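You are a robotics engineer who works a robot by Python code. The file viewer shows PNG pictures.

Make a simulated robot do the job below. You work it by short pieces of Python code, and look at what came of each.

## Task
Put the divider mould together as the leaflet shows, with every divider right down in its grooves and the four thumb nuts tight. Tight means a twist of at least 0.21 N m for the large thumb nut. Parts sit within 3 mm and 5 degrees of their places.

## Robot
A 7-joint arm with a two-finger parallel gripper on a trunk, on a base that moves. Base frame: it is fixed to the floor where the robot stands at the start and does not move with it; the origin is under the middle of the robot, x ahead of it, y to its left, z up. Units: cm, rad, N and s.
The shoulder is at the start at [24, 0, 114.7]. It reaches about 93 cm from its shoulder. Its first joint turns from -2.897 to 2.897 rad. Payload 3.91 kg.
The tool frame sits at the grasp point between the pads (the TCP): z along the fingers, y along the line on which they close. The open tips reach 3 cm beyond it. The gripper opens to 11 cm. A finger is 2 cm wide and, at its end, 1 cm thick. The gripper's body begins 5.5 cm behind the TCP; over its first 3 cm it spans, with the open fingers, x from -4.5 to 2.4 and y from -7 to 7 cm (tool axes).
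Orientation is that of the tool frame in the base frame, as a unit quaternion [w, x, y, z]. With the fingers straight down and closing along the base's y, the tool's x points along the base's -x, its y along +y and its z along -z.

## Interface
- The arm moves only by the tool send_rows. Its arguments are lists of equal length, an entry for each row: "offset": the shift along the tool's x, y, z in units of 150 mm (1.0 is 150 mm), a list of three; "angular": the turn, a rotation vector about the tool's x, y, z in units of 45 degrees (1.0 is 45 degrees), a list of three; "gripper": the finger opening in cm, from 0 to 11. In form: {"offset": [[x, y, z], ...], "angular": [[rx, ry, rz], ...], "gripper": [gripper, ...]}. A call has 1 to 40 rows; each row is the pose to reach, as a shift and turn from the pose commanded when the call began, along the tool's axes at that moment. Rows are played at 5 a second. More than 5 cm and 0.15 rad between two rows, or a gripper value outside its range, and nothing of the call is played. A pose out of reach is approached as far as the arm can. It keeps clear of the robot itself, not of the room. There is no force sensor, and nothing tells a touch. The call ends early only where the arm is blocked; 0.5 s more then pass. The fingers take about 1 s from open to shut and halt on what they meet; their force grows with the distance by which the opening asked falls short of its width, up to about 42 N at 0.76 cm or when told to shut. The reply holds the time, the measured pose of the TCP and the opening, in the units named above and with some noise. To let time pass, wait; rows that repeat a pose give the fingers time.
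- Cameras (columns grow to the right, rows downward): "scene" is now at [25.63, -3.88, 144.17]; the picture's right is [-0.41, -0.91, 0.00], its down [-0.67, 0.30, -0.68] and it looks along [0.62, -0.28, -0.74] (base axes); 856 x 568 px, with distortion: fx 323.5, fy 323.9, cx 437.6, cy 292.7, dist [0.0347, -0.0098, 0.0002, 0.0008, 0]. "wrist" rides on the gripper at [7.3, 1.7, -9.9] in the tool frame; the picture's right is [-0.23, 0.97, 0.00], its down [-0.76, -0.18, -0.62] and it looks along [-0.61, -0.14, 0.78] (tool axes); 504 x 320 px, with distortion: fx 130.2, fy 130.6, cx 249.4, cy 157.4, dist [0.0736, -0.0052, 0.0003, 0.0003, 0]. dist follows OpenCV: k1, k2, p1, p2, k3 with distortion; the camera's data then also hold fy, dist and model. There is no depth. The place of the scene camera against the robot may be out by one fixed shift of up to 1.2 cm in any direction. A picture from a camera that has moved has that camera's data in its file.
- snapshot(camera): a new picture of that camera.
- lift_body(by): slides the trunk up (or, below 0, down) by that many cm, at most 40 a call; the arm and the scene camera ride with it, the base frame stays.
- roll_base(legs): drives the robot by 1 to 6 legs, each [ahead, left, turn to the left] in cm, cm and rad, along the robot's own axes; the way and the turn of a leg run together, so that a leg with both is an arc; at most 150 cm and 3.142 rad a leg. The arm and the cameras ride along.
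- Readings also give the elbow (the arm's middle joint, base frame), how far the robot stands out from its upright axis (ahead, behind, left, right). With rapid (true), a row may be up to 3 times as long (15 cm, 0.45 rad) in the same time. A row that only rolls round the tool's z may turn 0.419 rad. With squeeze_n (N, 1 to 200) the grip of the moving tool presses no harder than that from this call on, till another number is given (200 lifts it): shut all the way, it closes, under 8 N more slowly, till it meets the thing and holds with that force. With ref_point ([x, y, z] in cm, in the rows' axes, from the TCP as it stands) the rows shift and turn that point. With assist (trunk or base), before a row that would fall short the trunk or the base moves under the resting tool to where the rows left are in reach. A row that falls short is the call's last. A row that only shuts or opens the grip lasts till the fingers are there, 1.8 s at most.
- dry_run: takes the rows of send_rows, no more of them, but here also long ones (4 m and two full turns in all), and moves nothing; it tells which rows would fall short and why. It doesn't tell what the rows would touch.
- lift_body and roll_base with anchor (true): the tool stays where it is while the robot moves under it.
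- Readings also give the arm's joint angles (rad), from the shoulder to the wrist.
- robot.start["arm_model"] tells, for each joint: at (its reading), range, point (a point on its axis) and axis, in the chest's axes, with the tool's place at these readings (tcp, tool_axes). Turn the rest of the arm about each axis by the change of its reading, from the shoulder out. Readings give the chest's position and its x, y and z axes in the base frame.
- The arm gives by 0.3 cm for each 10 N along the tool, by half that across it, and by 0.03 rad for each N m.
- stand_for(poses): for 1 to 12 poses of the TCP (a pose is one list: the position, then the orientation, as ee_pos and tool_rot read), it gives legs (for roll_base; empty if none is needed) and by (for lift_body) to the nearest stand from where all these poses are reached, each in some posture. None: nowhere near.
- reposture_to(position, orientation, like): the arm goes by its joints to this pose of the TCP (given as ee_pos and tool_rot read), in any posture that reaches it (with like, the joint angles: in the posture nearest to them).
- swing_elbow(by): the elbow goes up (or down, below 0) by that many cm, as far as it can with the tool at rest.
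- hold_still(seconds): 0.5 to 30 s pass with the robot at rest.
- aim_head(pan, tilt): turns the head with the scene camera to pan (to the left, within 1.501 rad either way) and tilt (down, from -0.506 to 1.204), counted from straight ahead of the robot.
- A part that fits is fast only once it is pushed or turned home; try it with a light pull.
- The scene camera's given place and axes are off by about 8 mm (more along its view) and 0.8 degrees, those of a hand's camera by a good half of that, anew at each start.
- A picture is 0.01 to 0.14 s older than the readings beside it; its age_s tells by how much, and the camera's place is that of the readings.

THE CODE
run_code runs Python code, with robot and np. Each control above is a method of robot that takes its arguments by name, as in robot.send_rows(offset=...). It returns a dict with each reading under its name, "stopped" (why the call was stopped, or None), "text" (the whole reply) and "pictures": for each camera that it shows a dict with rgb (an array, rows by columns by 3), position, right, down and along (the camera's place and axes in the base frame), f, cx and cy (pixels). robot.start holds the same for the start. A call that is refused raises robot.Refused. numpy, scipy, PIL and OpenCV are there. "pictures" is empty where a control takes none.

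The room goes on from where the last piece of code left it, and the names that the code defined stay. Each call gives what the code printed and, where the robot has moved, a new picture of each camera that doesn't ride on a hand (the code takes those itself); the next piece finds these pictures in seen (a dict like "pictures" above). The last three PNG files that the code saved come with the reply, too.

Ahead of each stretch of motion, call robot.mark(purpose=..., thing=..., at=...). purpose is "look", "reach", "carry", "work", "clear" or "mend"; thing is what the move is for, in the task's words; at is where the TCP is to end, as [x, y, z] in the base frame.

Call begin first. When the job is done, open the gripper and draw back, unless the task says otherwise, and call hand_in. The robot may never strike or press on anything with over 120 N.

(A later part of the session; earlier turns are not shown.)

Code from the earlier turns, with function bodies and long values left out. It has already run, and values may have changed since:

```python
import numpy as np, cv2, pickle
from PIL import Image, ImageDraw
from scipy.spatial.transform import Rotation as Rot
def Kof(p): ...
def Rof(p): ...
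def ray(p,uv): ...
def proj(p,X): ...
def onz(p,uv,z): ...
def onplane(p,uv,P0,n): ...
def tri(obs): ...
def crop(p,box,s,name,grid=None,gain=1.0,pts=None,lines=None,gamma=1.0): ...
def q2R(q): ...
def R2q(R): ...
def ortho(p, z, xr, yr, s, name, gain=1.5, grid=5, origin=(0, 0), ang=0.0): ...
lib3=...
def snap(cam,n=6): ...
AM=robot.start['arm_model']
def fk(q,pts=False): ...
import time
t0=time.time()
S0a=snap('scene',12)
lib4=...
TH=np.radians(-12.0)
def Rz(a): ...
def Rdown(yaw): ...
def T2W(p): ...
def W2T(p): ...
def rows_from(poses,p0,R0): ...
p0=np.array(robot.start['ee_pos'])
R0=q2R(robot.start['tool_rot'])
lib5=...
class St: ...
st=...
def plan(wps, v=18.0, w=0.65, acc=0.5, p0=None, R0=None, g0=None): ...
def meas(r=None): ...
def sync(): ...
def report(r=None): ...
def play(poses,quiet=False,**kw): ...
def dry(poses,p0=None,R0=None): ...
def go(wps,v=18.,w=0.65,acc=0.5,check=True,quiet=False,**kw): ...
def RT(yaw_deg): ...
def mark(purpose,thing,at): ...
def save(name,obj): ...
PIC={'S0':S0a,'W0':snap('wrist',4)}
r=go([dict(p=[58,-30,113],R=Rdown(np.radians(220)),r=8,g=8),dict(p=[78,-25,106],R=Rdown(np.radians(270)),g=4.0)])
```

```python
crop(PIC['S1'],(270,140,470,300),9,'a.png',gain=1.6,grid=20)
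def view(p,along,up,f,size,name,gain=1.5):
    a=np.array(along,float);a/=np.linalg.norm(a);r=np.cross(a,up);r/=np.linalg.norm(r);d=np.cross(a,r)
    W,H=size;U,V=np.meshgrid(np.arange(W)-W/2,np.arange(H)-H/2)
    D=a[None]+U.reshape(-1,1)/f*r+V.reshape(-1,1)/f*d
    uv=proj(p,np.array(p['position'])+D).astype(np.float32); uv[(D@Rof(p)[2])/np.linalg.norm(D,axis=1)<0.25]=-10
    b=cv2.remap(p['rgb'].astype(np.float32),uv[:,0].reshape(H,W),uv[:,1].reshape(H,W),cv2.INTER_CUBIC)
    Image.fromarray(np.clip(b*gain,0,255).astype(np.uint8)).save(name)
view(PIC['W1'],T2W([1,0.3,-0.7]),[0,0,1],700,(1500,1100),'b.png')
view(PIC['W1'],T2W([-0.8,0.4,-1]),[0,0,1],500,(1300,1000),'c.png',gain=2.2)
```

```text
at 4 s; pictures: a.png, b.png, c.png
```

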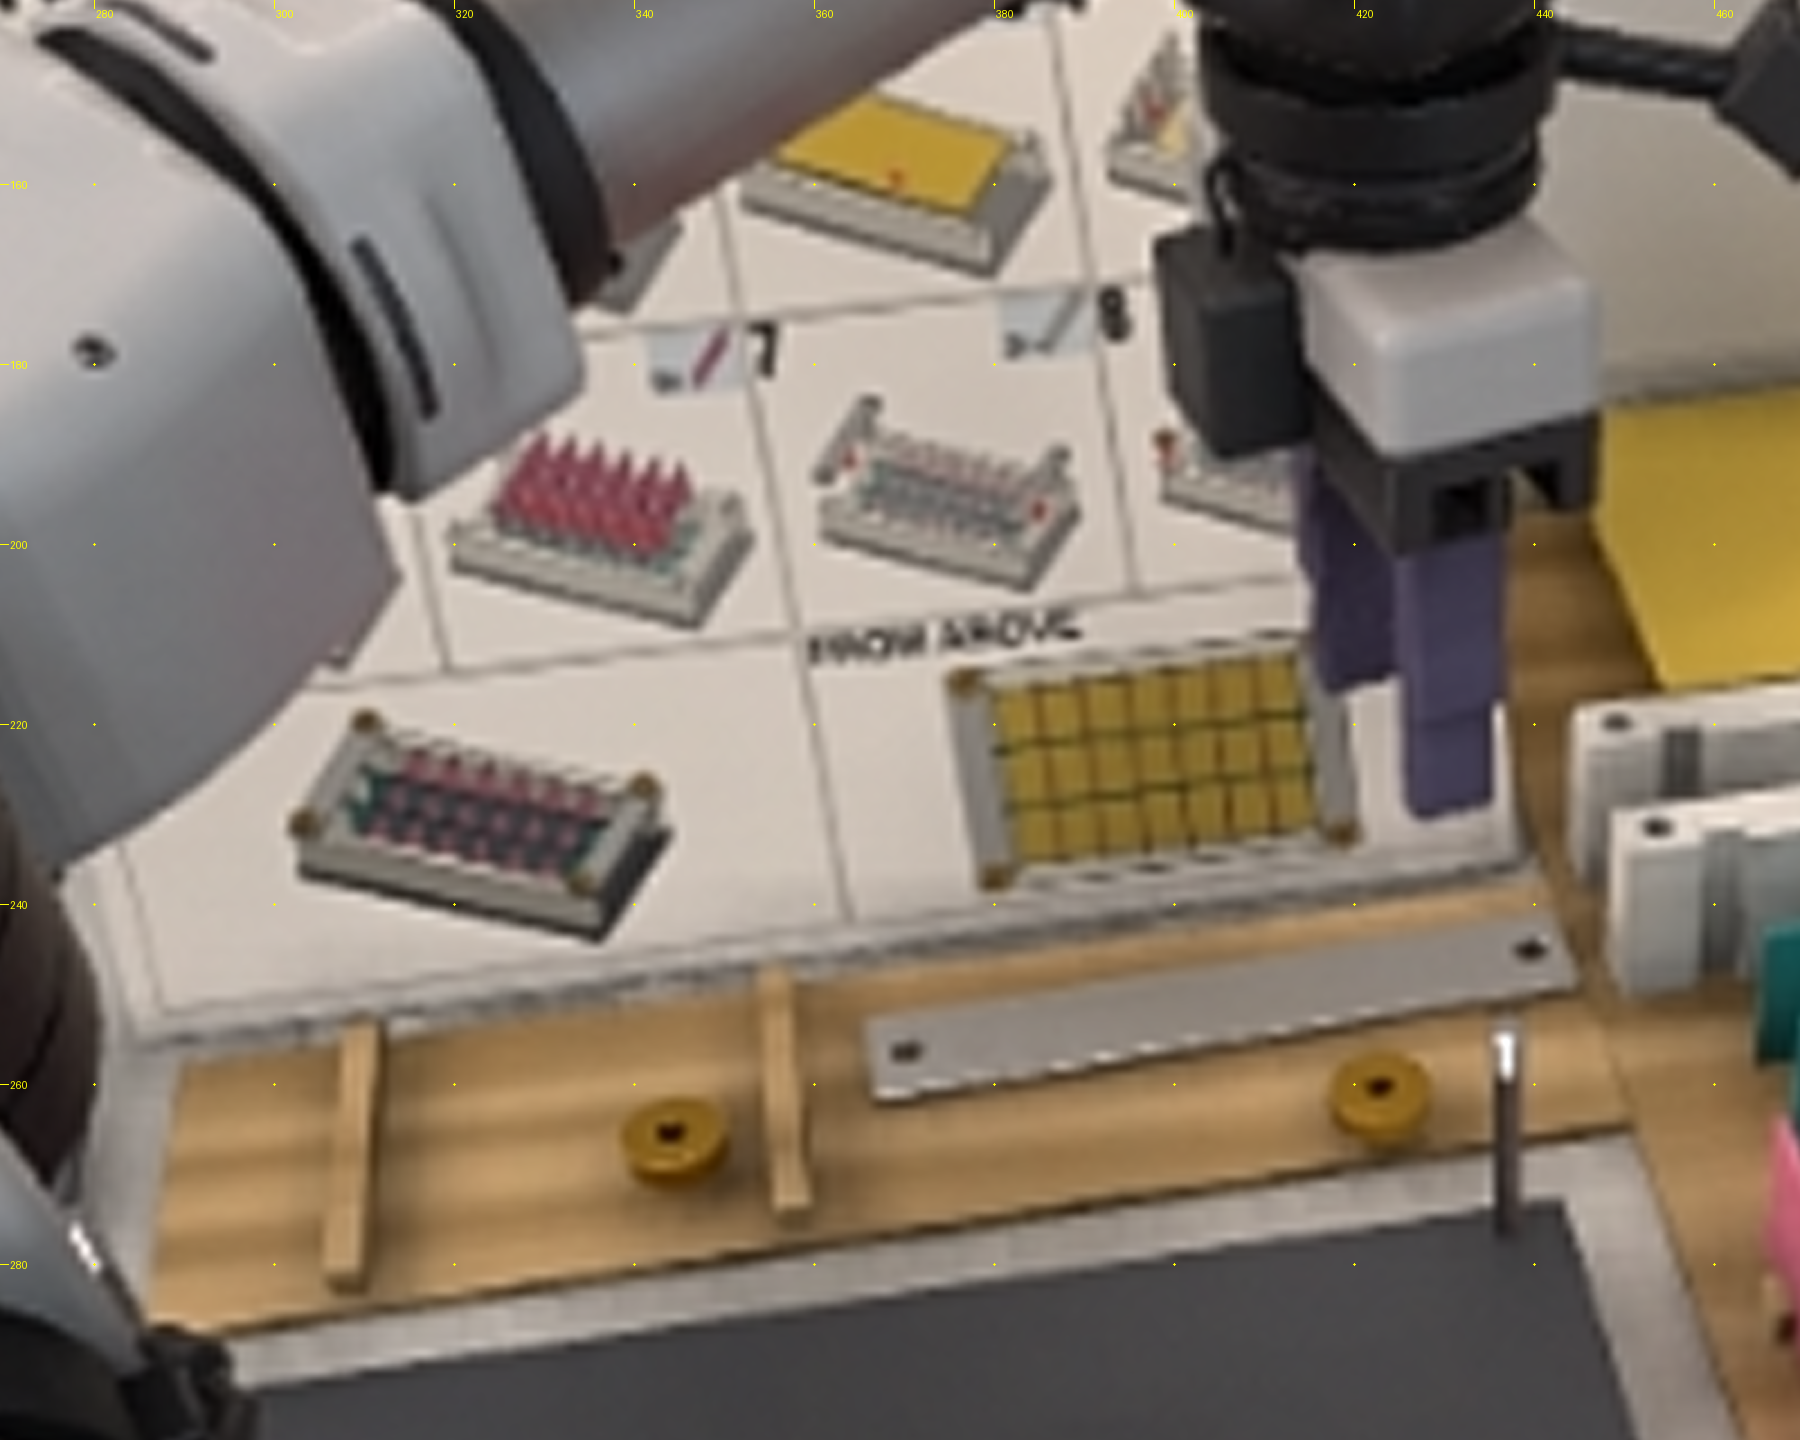

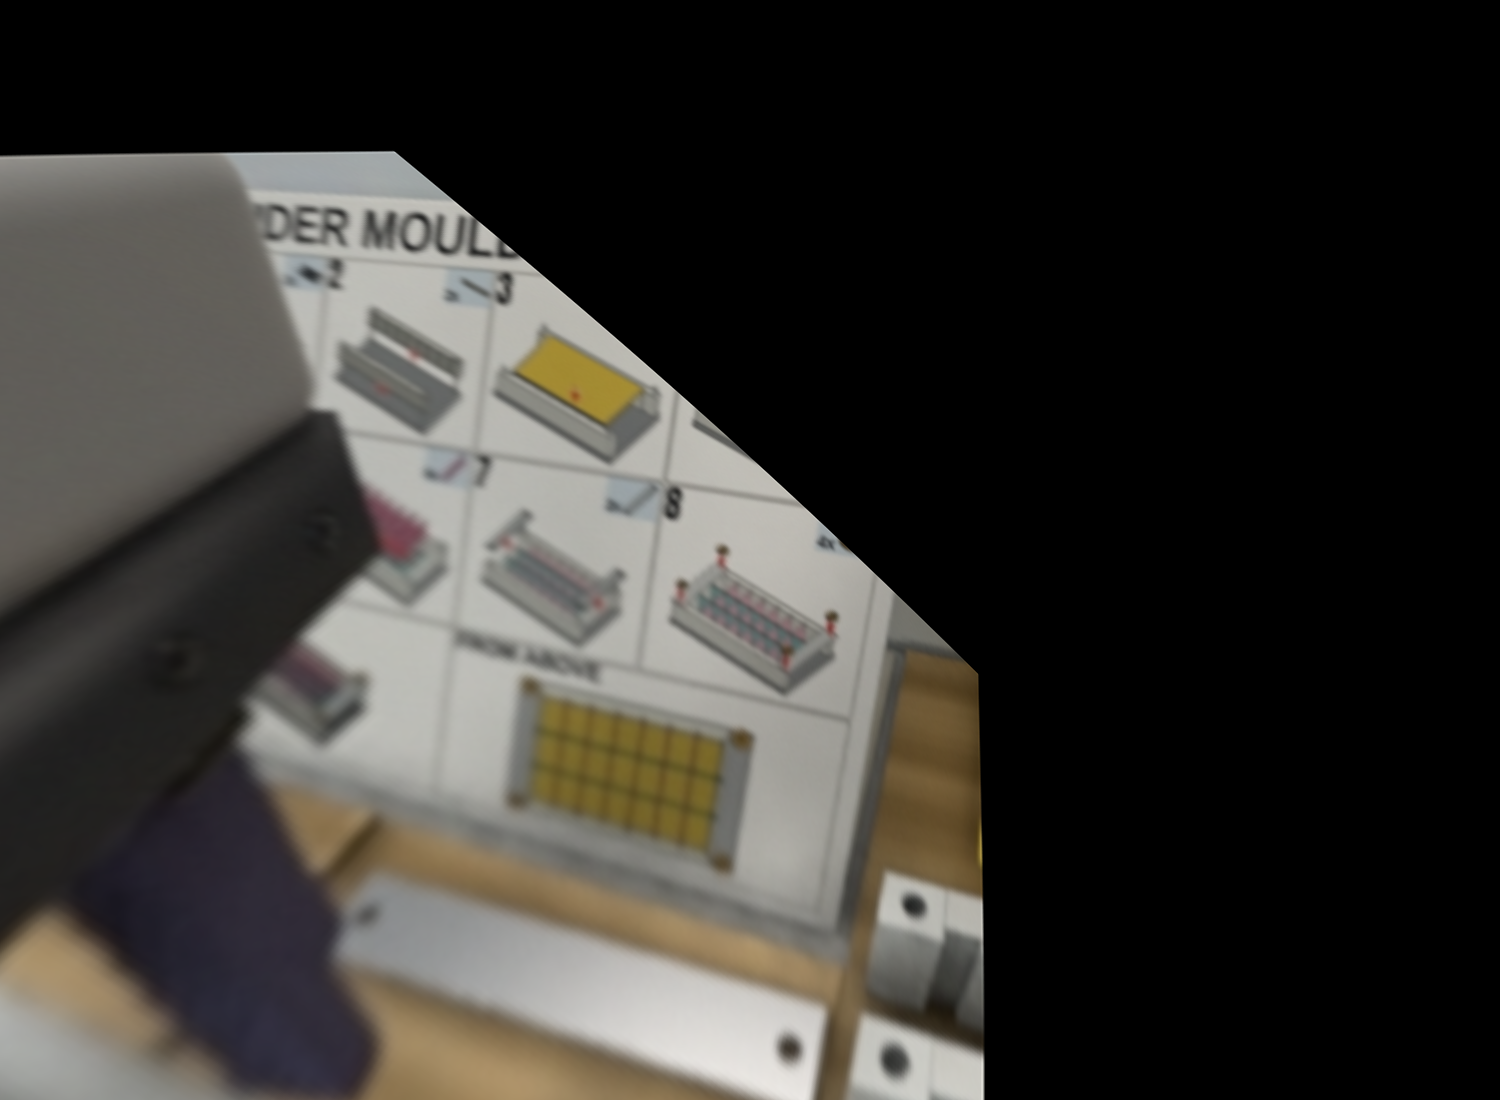

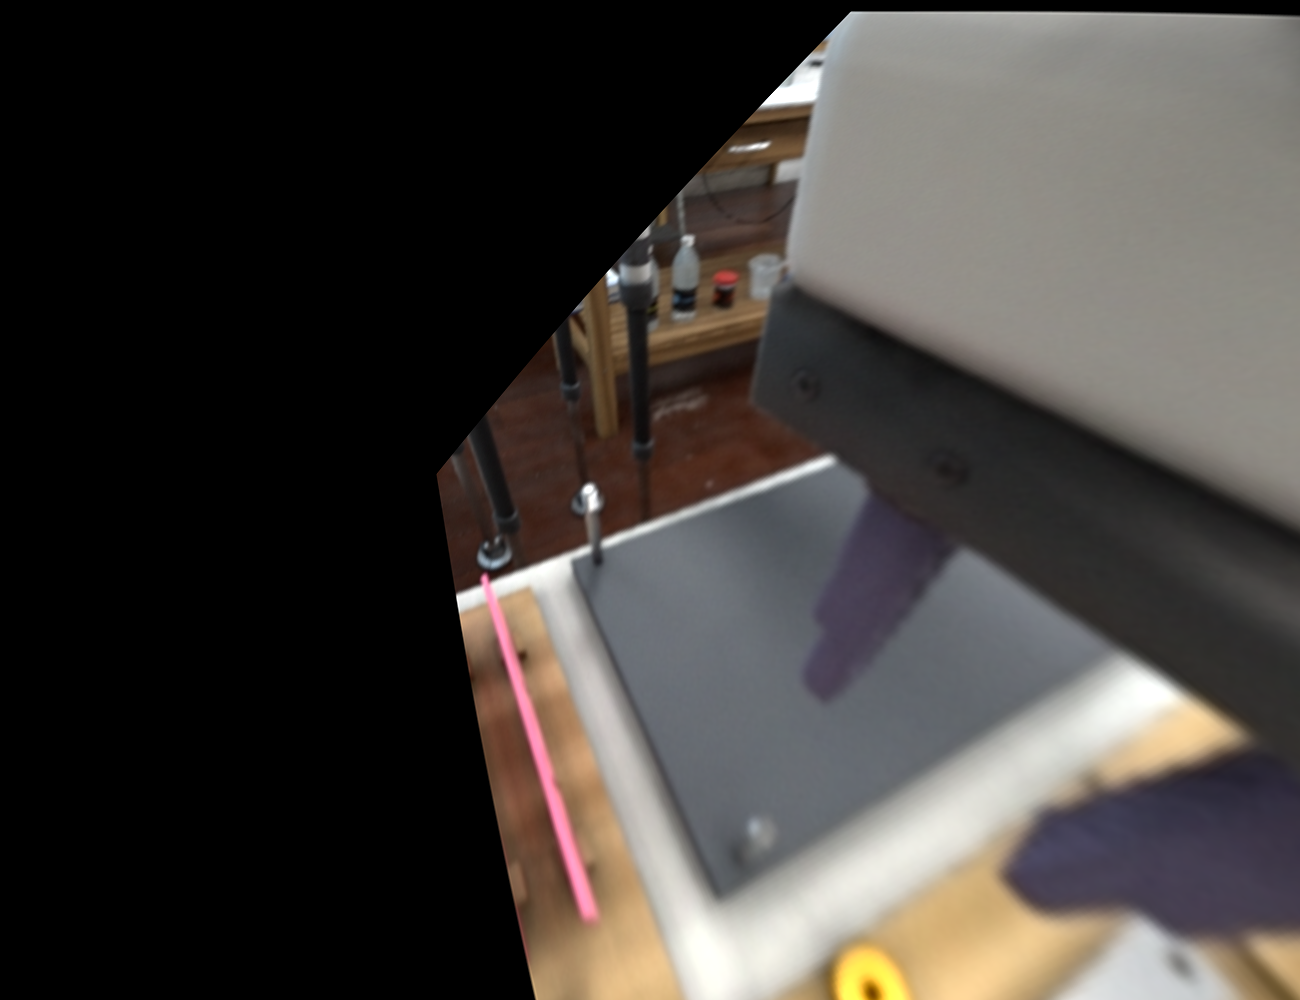

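```python
W1=PIC['W1'];S1=PIC['S1']
for uv in [(1220/3,95/3),(1150/3,270/3)]: print(onz(W1,uv,0),onz(W1,uv,5))
print(onz(PIC['W0'],(823/3,3/3),0))
crop(S1,(280,330,600,470),5.5,'a.png',gain=2.6,grid=20)
crop(W1,(330,0,504,200),7,'b.png',gain=2.6,grid=20)
crop(S1,(430,160,620,300),9,'c.png',gain=1.7,grid=20)
```

```text
[-17.041 -14.812   0.   ] [-13.004 -15.56    5.   ]
[-17.366  17.065  -0.   ] [-13.315  14.941   5.   ]
[ 15.868 -17.165   0.   ]
at 4 s; pictures: a.png, b.png, c.png
```

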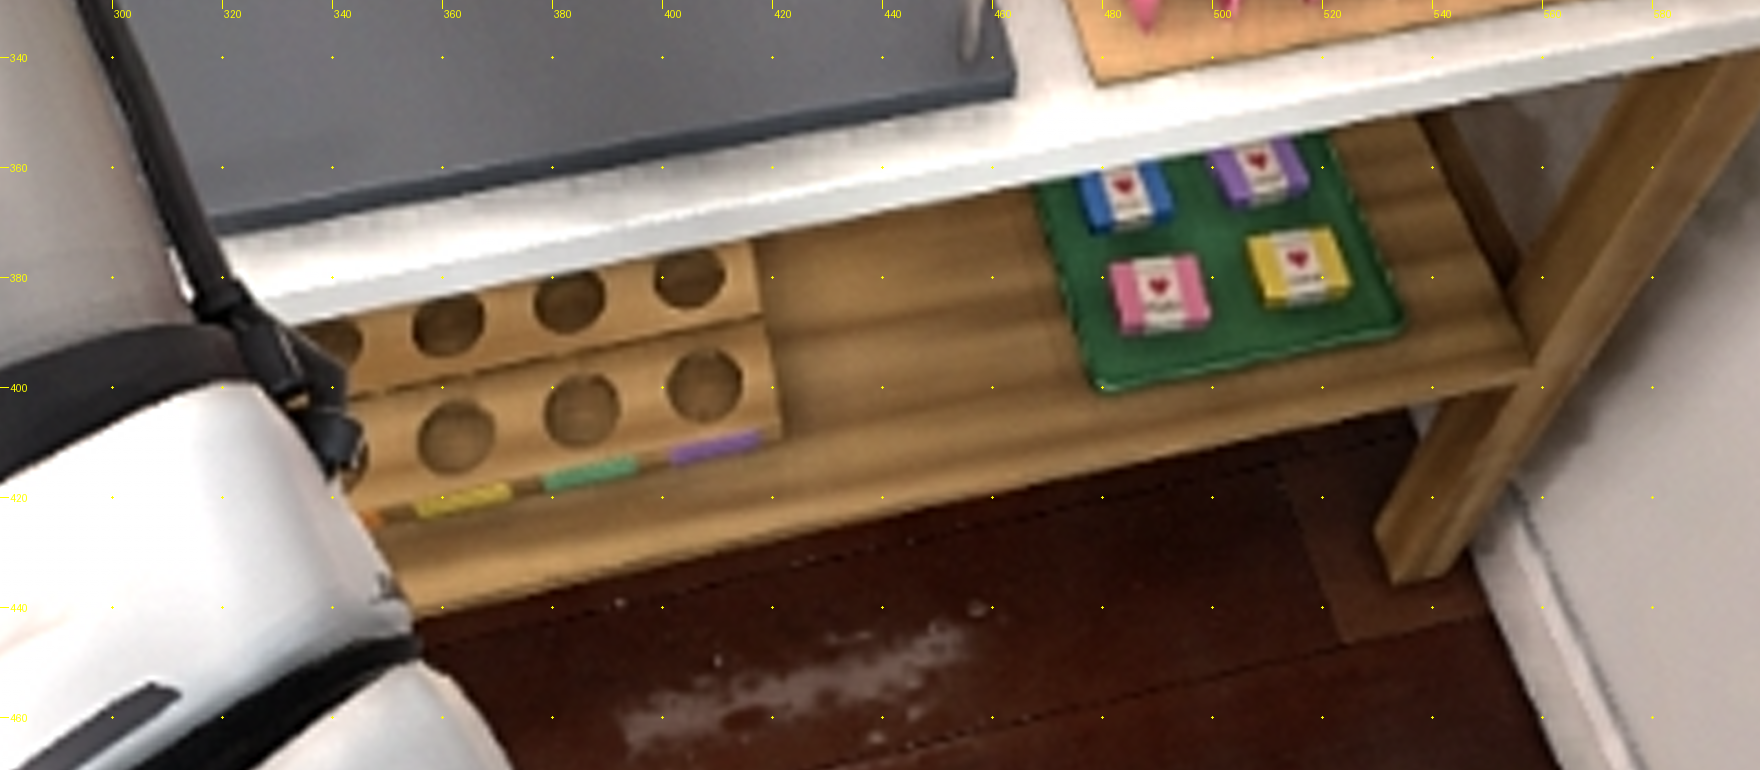

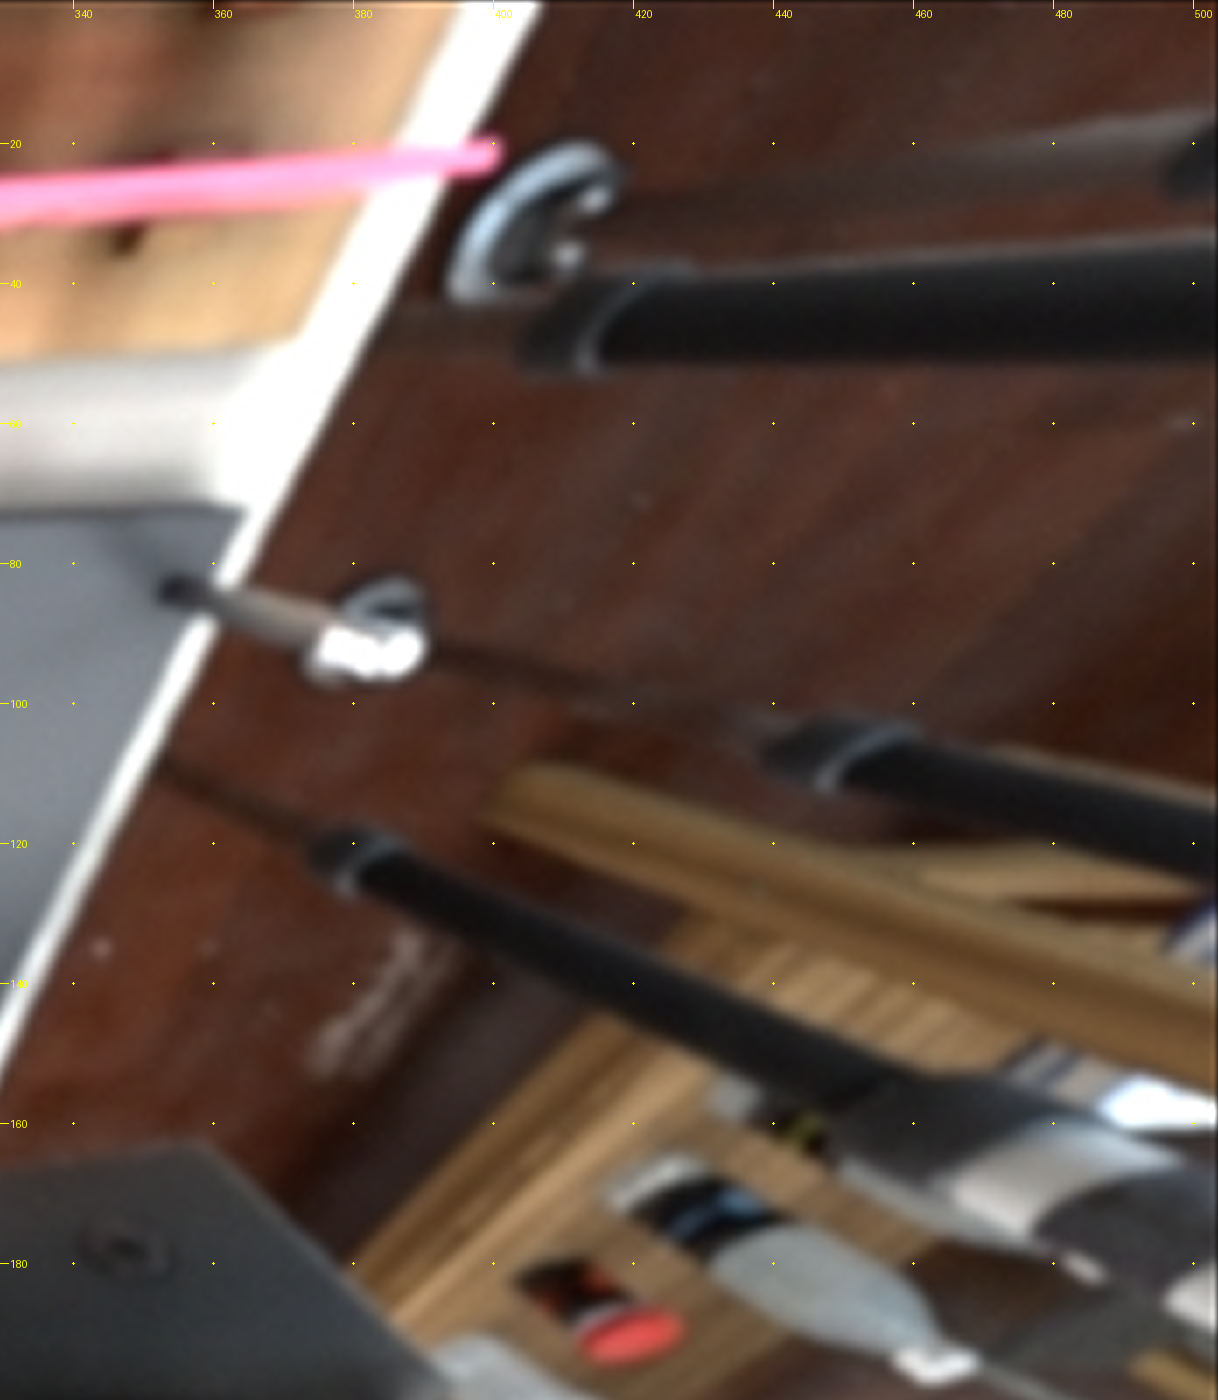

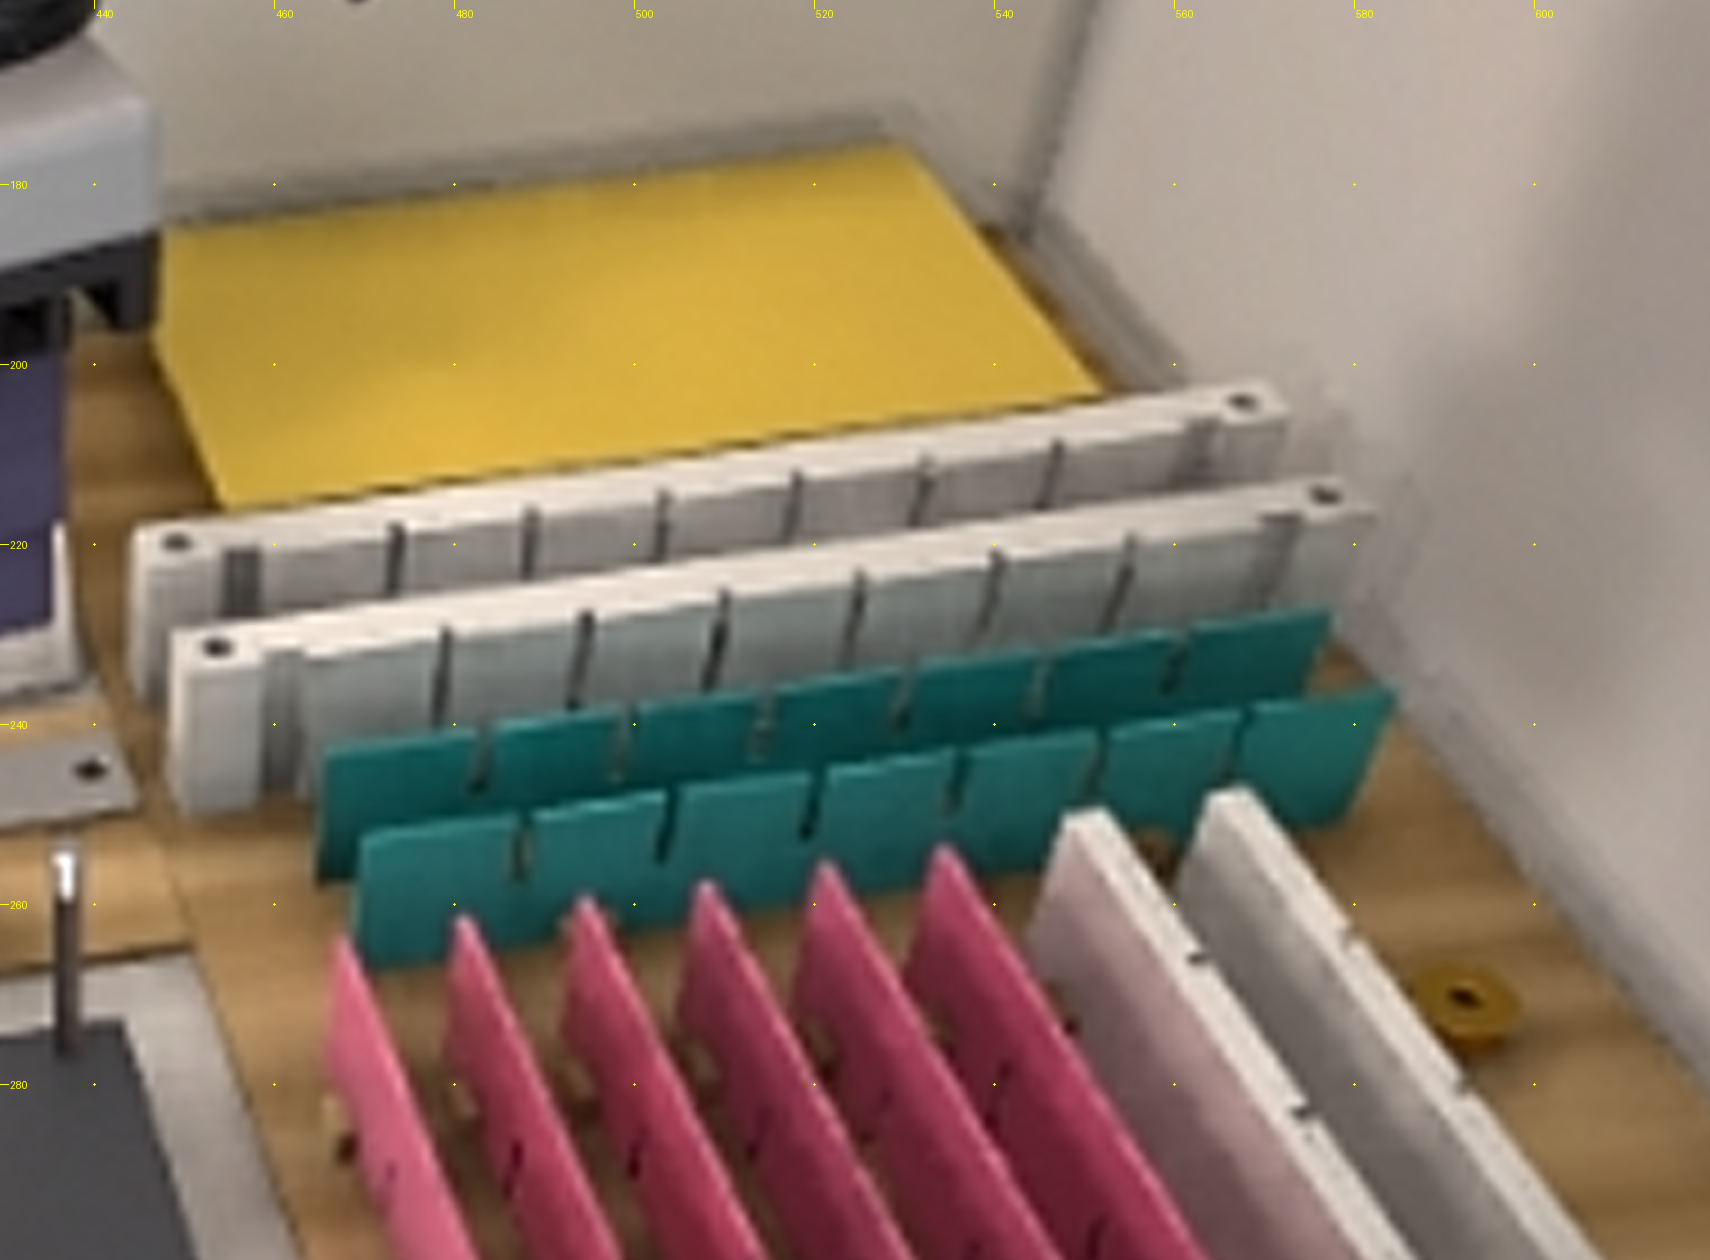

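```python
def leg_to(x,y,h,r=None):
    x0,y0,h0=(r or st.last)['robot x, y, heading']
    d=Rz(-h0)@np.array([x-x0,y-y0,0]); t=h-h0
    V=np.eye(2) if abs(t)<1e-6 else np.array([[np.sin(t)/t,-(1-np.cos(t))/t],[(1-np.cos(t))/t,np.sin(t)/t]])
    a=np.linalg.solve(V,d[:2]); return [float(a[0]),float(a[1]),float(t)]
b=T2W([14.5,-10,0]); L=leg_to(b[0],b[1],TH); print(L)
mark('reach','long wall',T2W([92.6,-35,106]))
r=robot.roll_base(legs=[L]); print(r['text']); st.last=r; sync()
r=robot.aim_head(pan=-0.03,tilt=0.92); print(r['text']); st.last=r; sync()
PIC['S2']=snap('scene',6); PIC['W2']=snap('wrist',6)
crop(PIC['W2'],(0,0,504,320),3,'w.png',gain=1.5)
crop(PIC['S2'],(180,100,760,440),3,'a.png',gain=1.6)
```

```text
[13.318199009160619, -11.413632588286363, -0.20843951023931956]
t: 5.9
ee_pos: [83.29, -53.46, 105.84]
tool_rot: [-0.001, -0.629, 0.778, 0.0]
finger_gap: 4.02
joint angles: [-0.253, 1.773, 1.511, 1.34, 1.384, 1.674, 0.469]
elbow: [70.77, -19.56, 121.98]
trunk travel left (down, up): [-66.2, 2.1]
robot x, y, heading: [11.97, -12.69, -0.208]
stands out: [83.7, 34.0, 34.0, 35.0]
chest position: [25.69, -15.64, 114.77]
chest axes: [[0.9785, -0.2064, 0.0002], [0.2064, 0.9785, -0.0001], [-0.0002, 0.0001, 1.0]]
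head pan, tilt: [-0.422, 0.826]
t: 7.2
ee_pos: [83.32, -53.5, 105.82]
tool_rot: [-0.001, -0.628, 0.778, 0.001]
finger_gap: 4.02
joint angles: [-0.253, 1.773, 1.511, 1.34, 1.384, 1.674, 0.469]
elbow: [70.8, -19.5, 122.03]
trunk travel left (down, up): [-66.2, 2.1]
robot x, y, heading: [11.99, -12.72, -0.208]
stands out: [83.8, 34.0, 34.0, 35.0]
chest position: [25.73, -15.68, 114.76]
chest axes: [[0.9785, -0.2065, 0.0], [0.2065, 0.9785, 0.0], [0.0, 0.0, 1.0]]
head pan, tilt: [-0.03, 0.92]
at 7 s; pictures: scene, w.png, a.png
```

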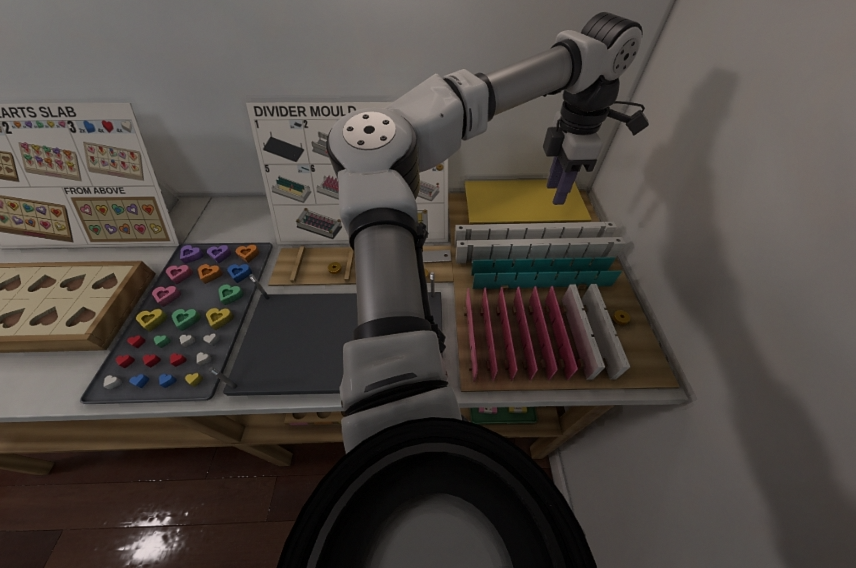

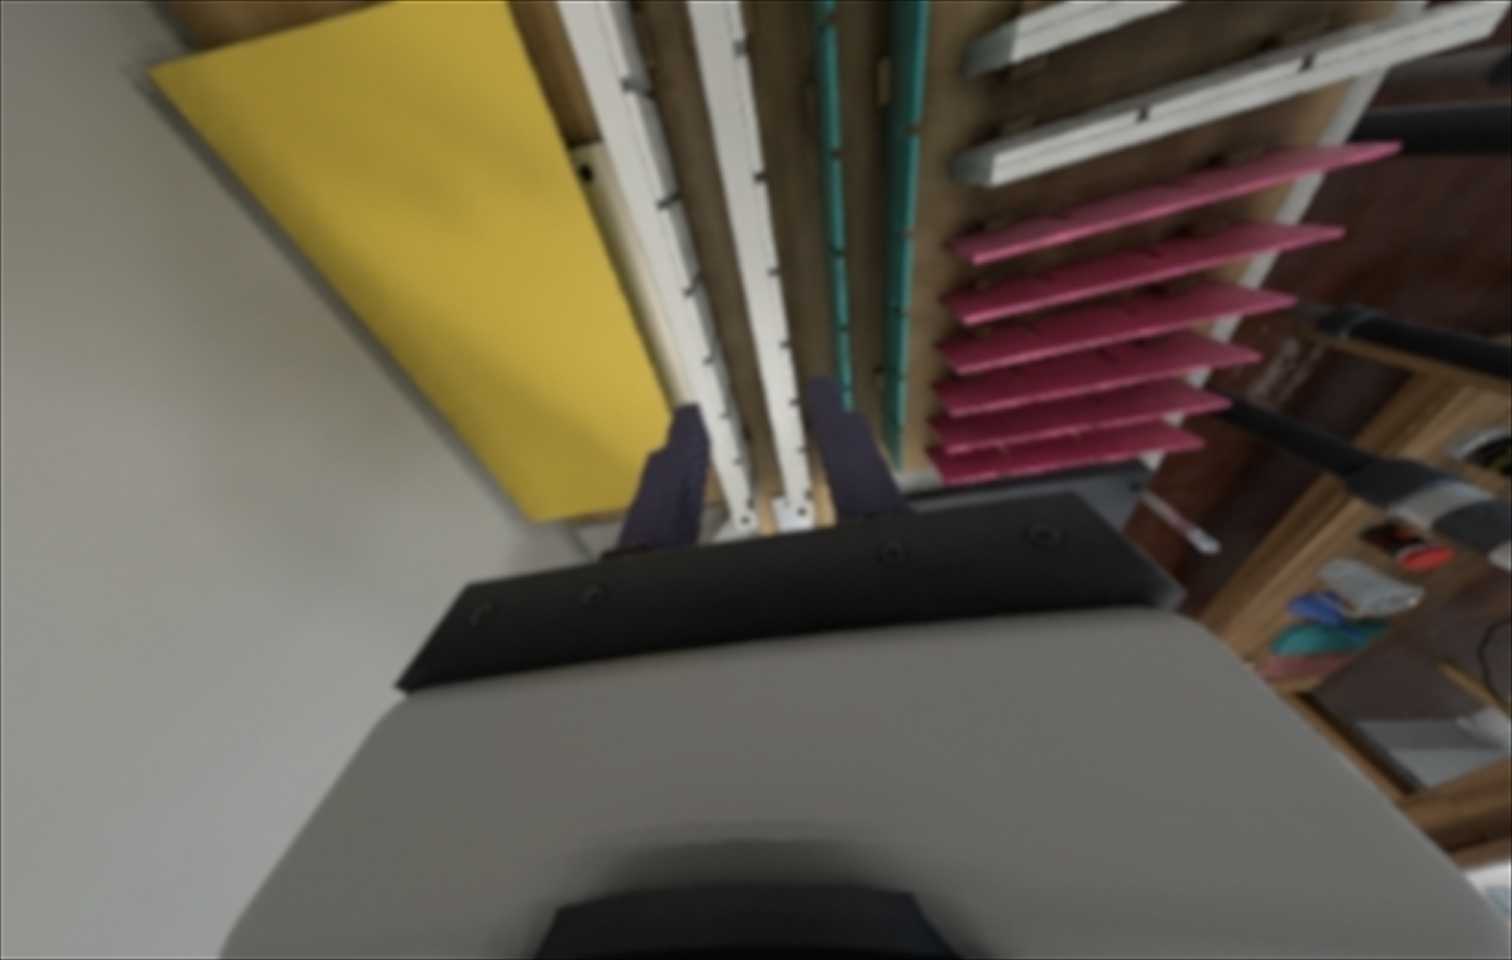

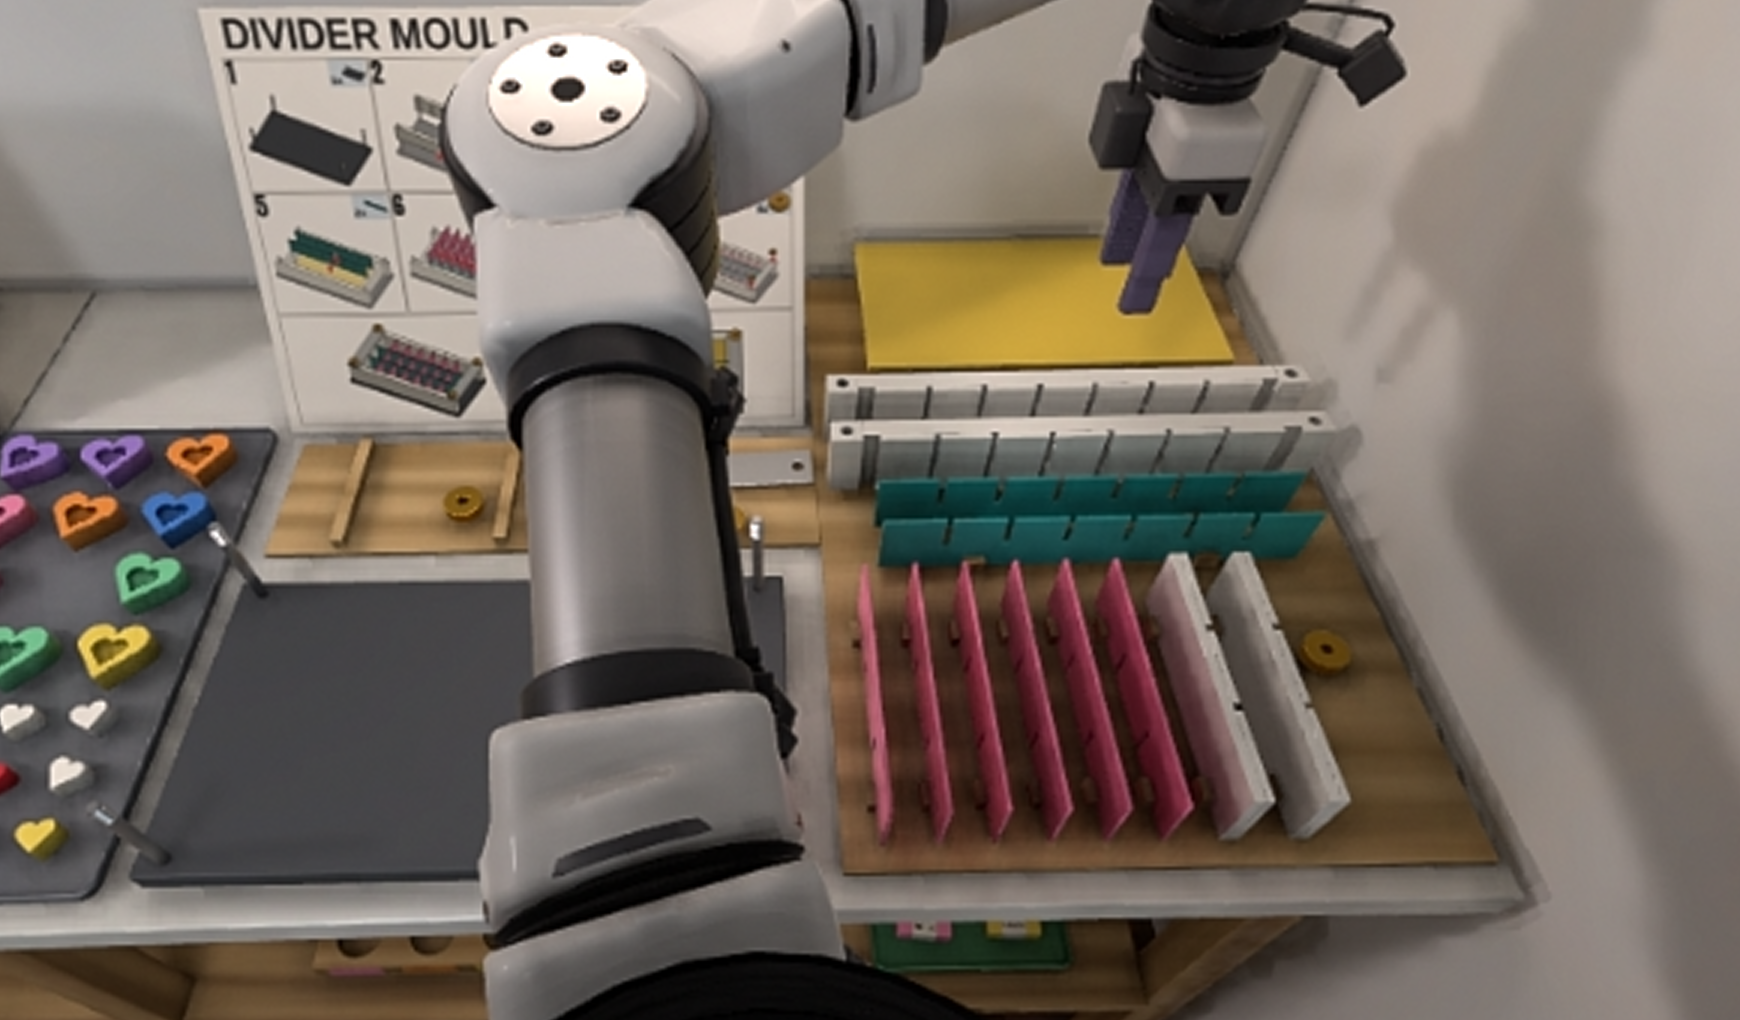

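```python
for k,p in PIC.items(): print(k,p['position'],p['along'],p['right'])
S2=PIC['S2'];W2=PIC['W2']
crop(S2,(440,170,700,410),6,'a.png',gain=1.7,grid=20)
crop(W2,(150,0,350,190),8,'b.png',gain=1.6,grid=20)
crop(W1,(90,0,290,190),8,'c.png',gain=1.3,grid=20)
```

```text
S0 [ 25.63  -3.88 144.17] [ 0.618 -0.278 -0.735] [-0.409 -0.912  0.   ]
W0 [ 32.78 -36.72 127.45] [ 0.607 -0.142 -0.782] [ 0.227  0.974 -0.001]
S1 [ 25.64  -3.88 144.11] [ 0.618 -0.278 -0.735] [-0.409 -0.912  0.   ]
W1 [ 76.52 -32.16 115.89] [ 0.141  0.606 -0.783] [-0.974  0.228  0.002]
S2 [ 37.21 -18.41 143.25] [ 0.589 -0.143 -0.795] [-0.236 -0.972  0.   ]
W2 [ 80.19 -60.14 116.05] [ 0.262  0.564 -0.783] [-0.905  0.426  0.004]
at 7 s; pictures: a.png, b.png, c.png
```

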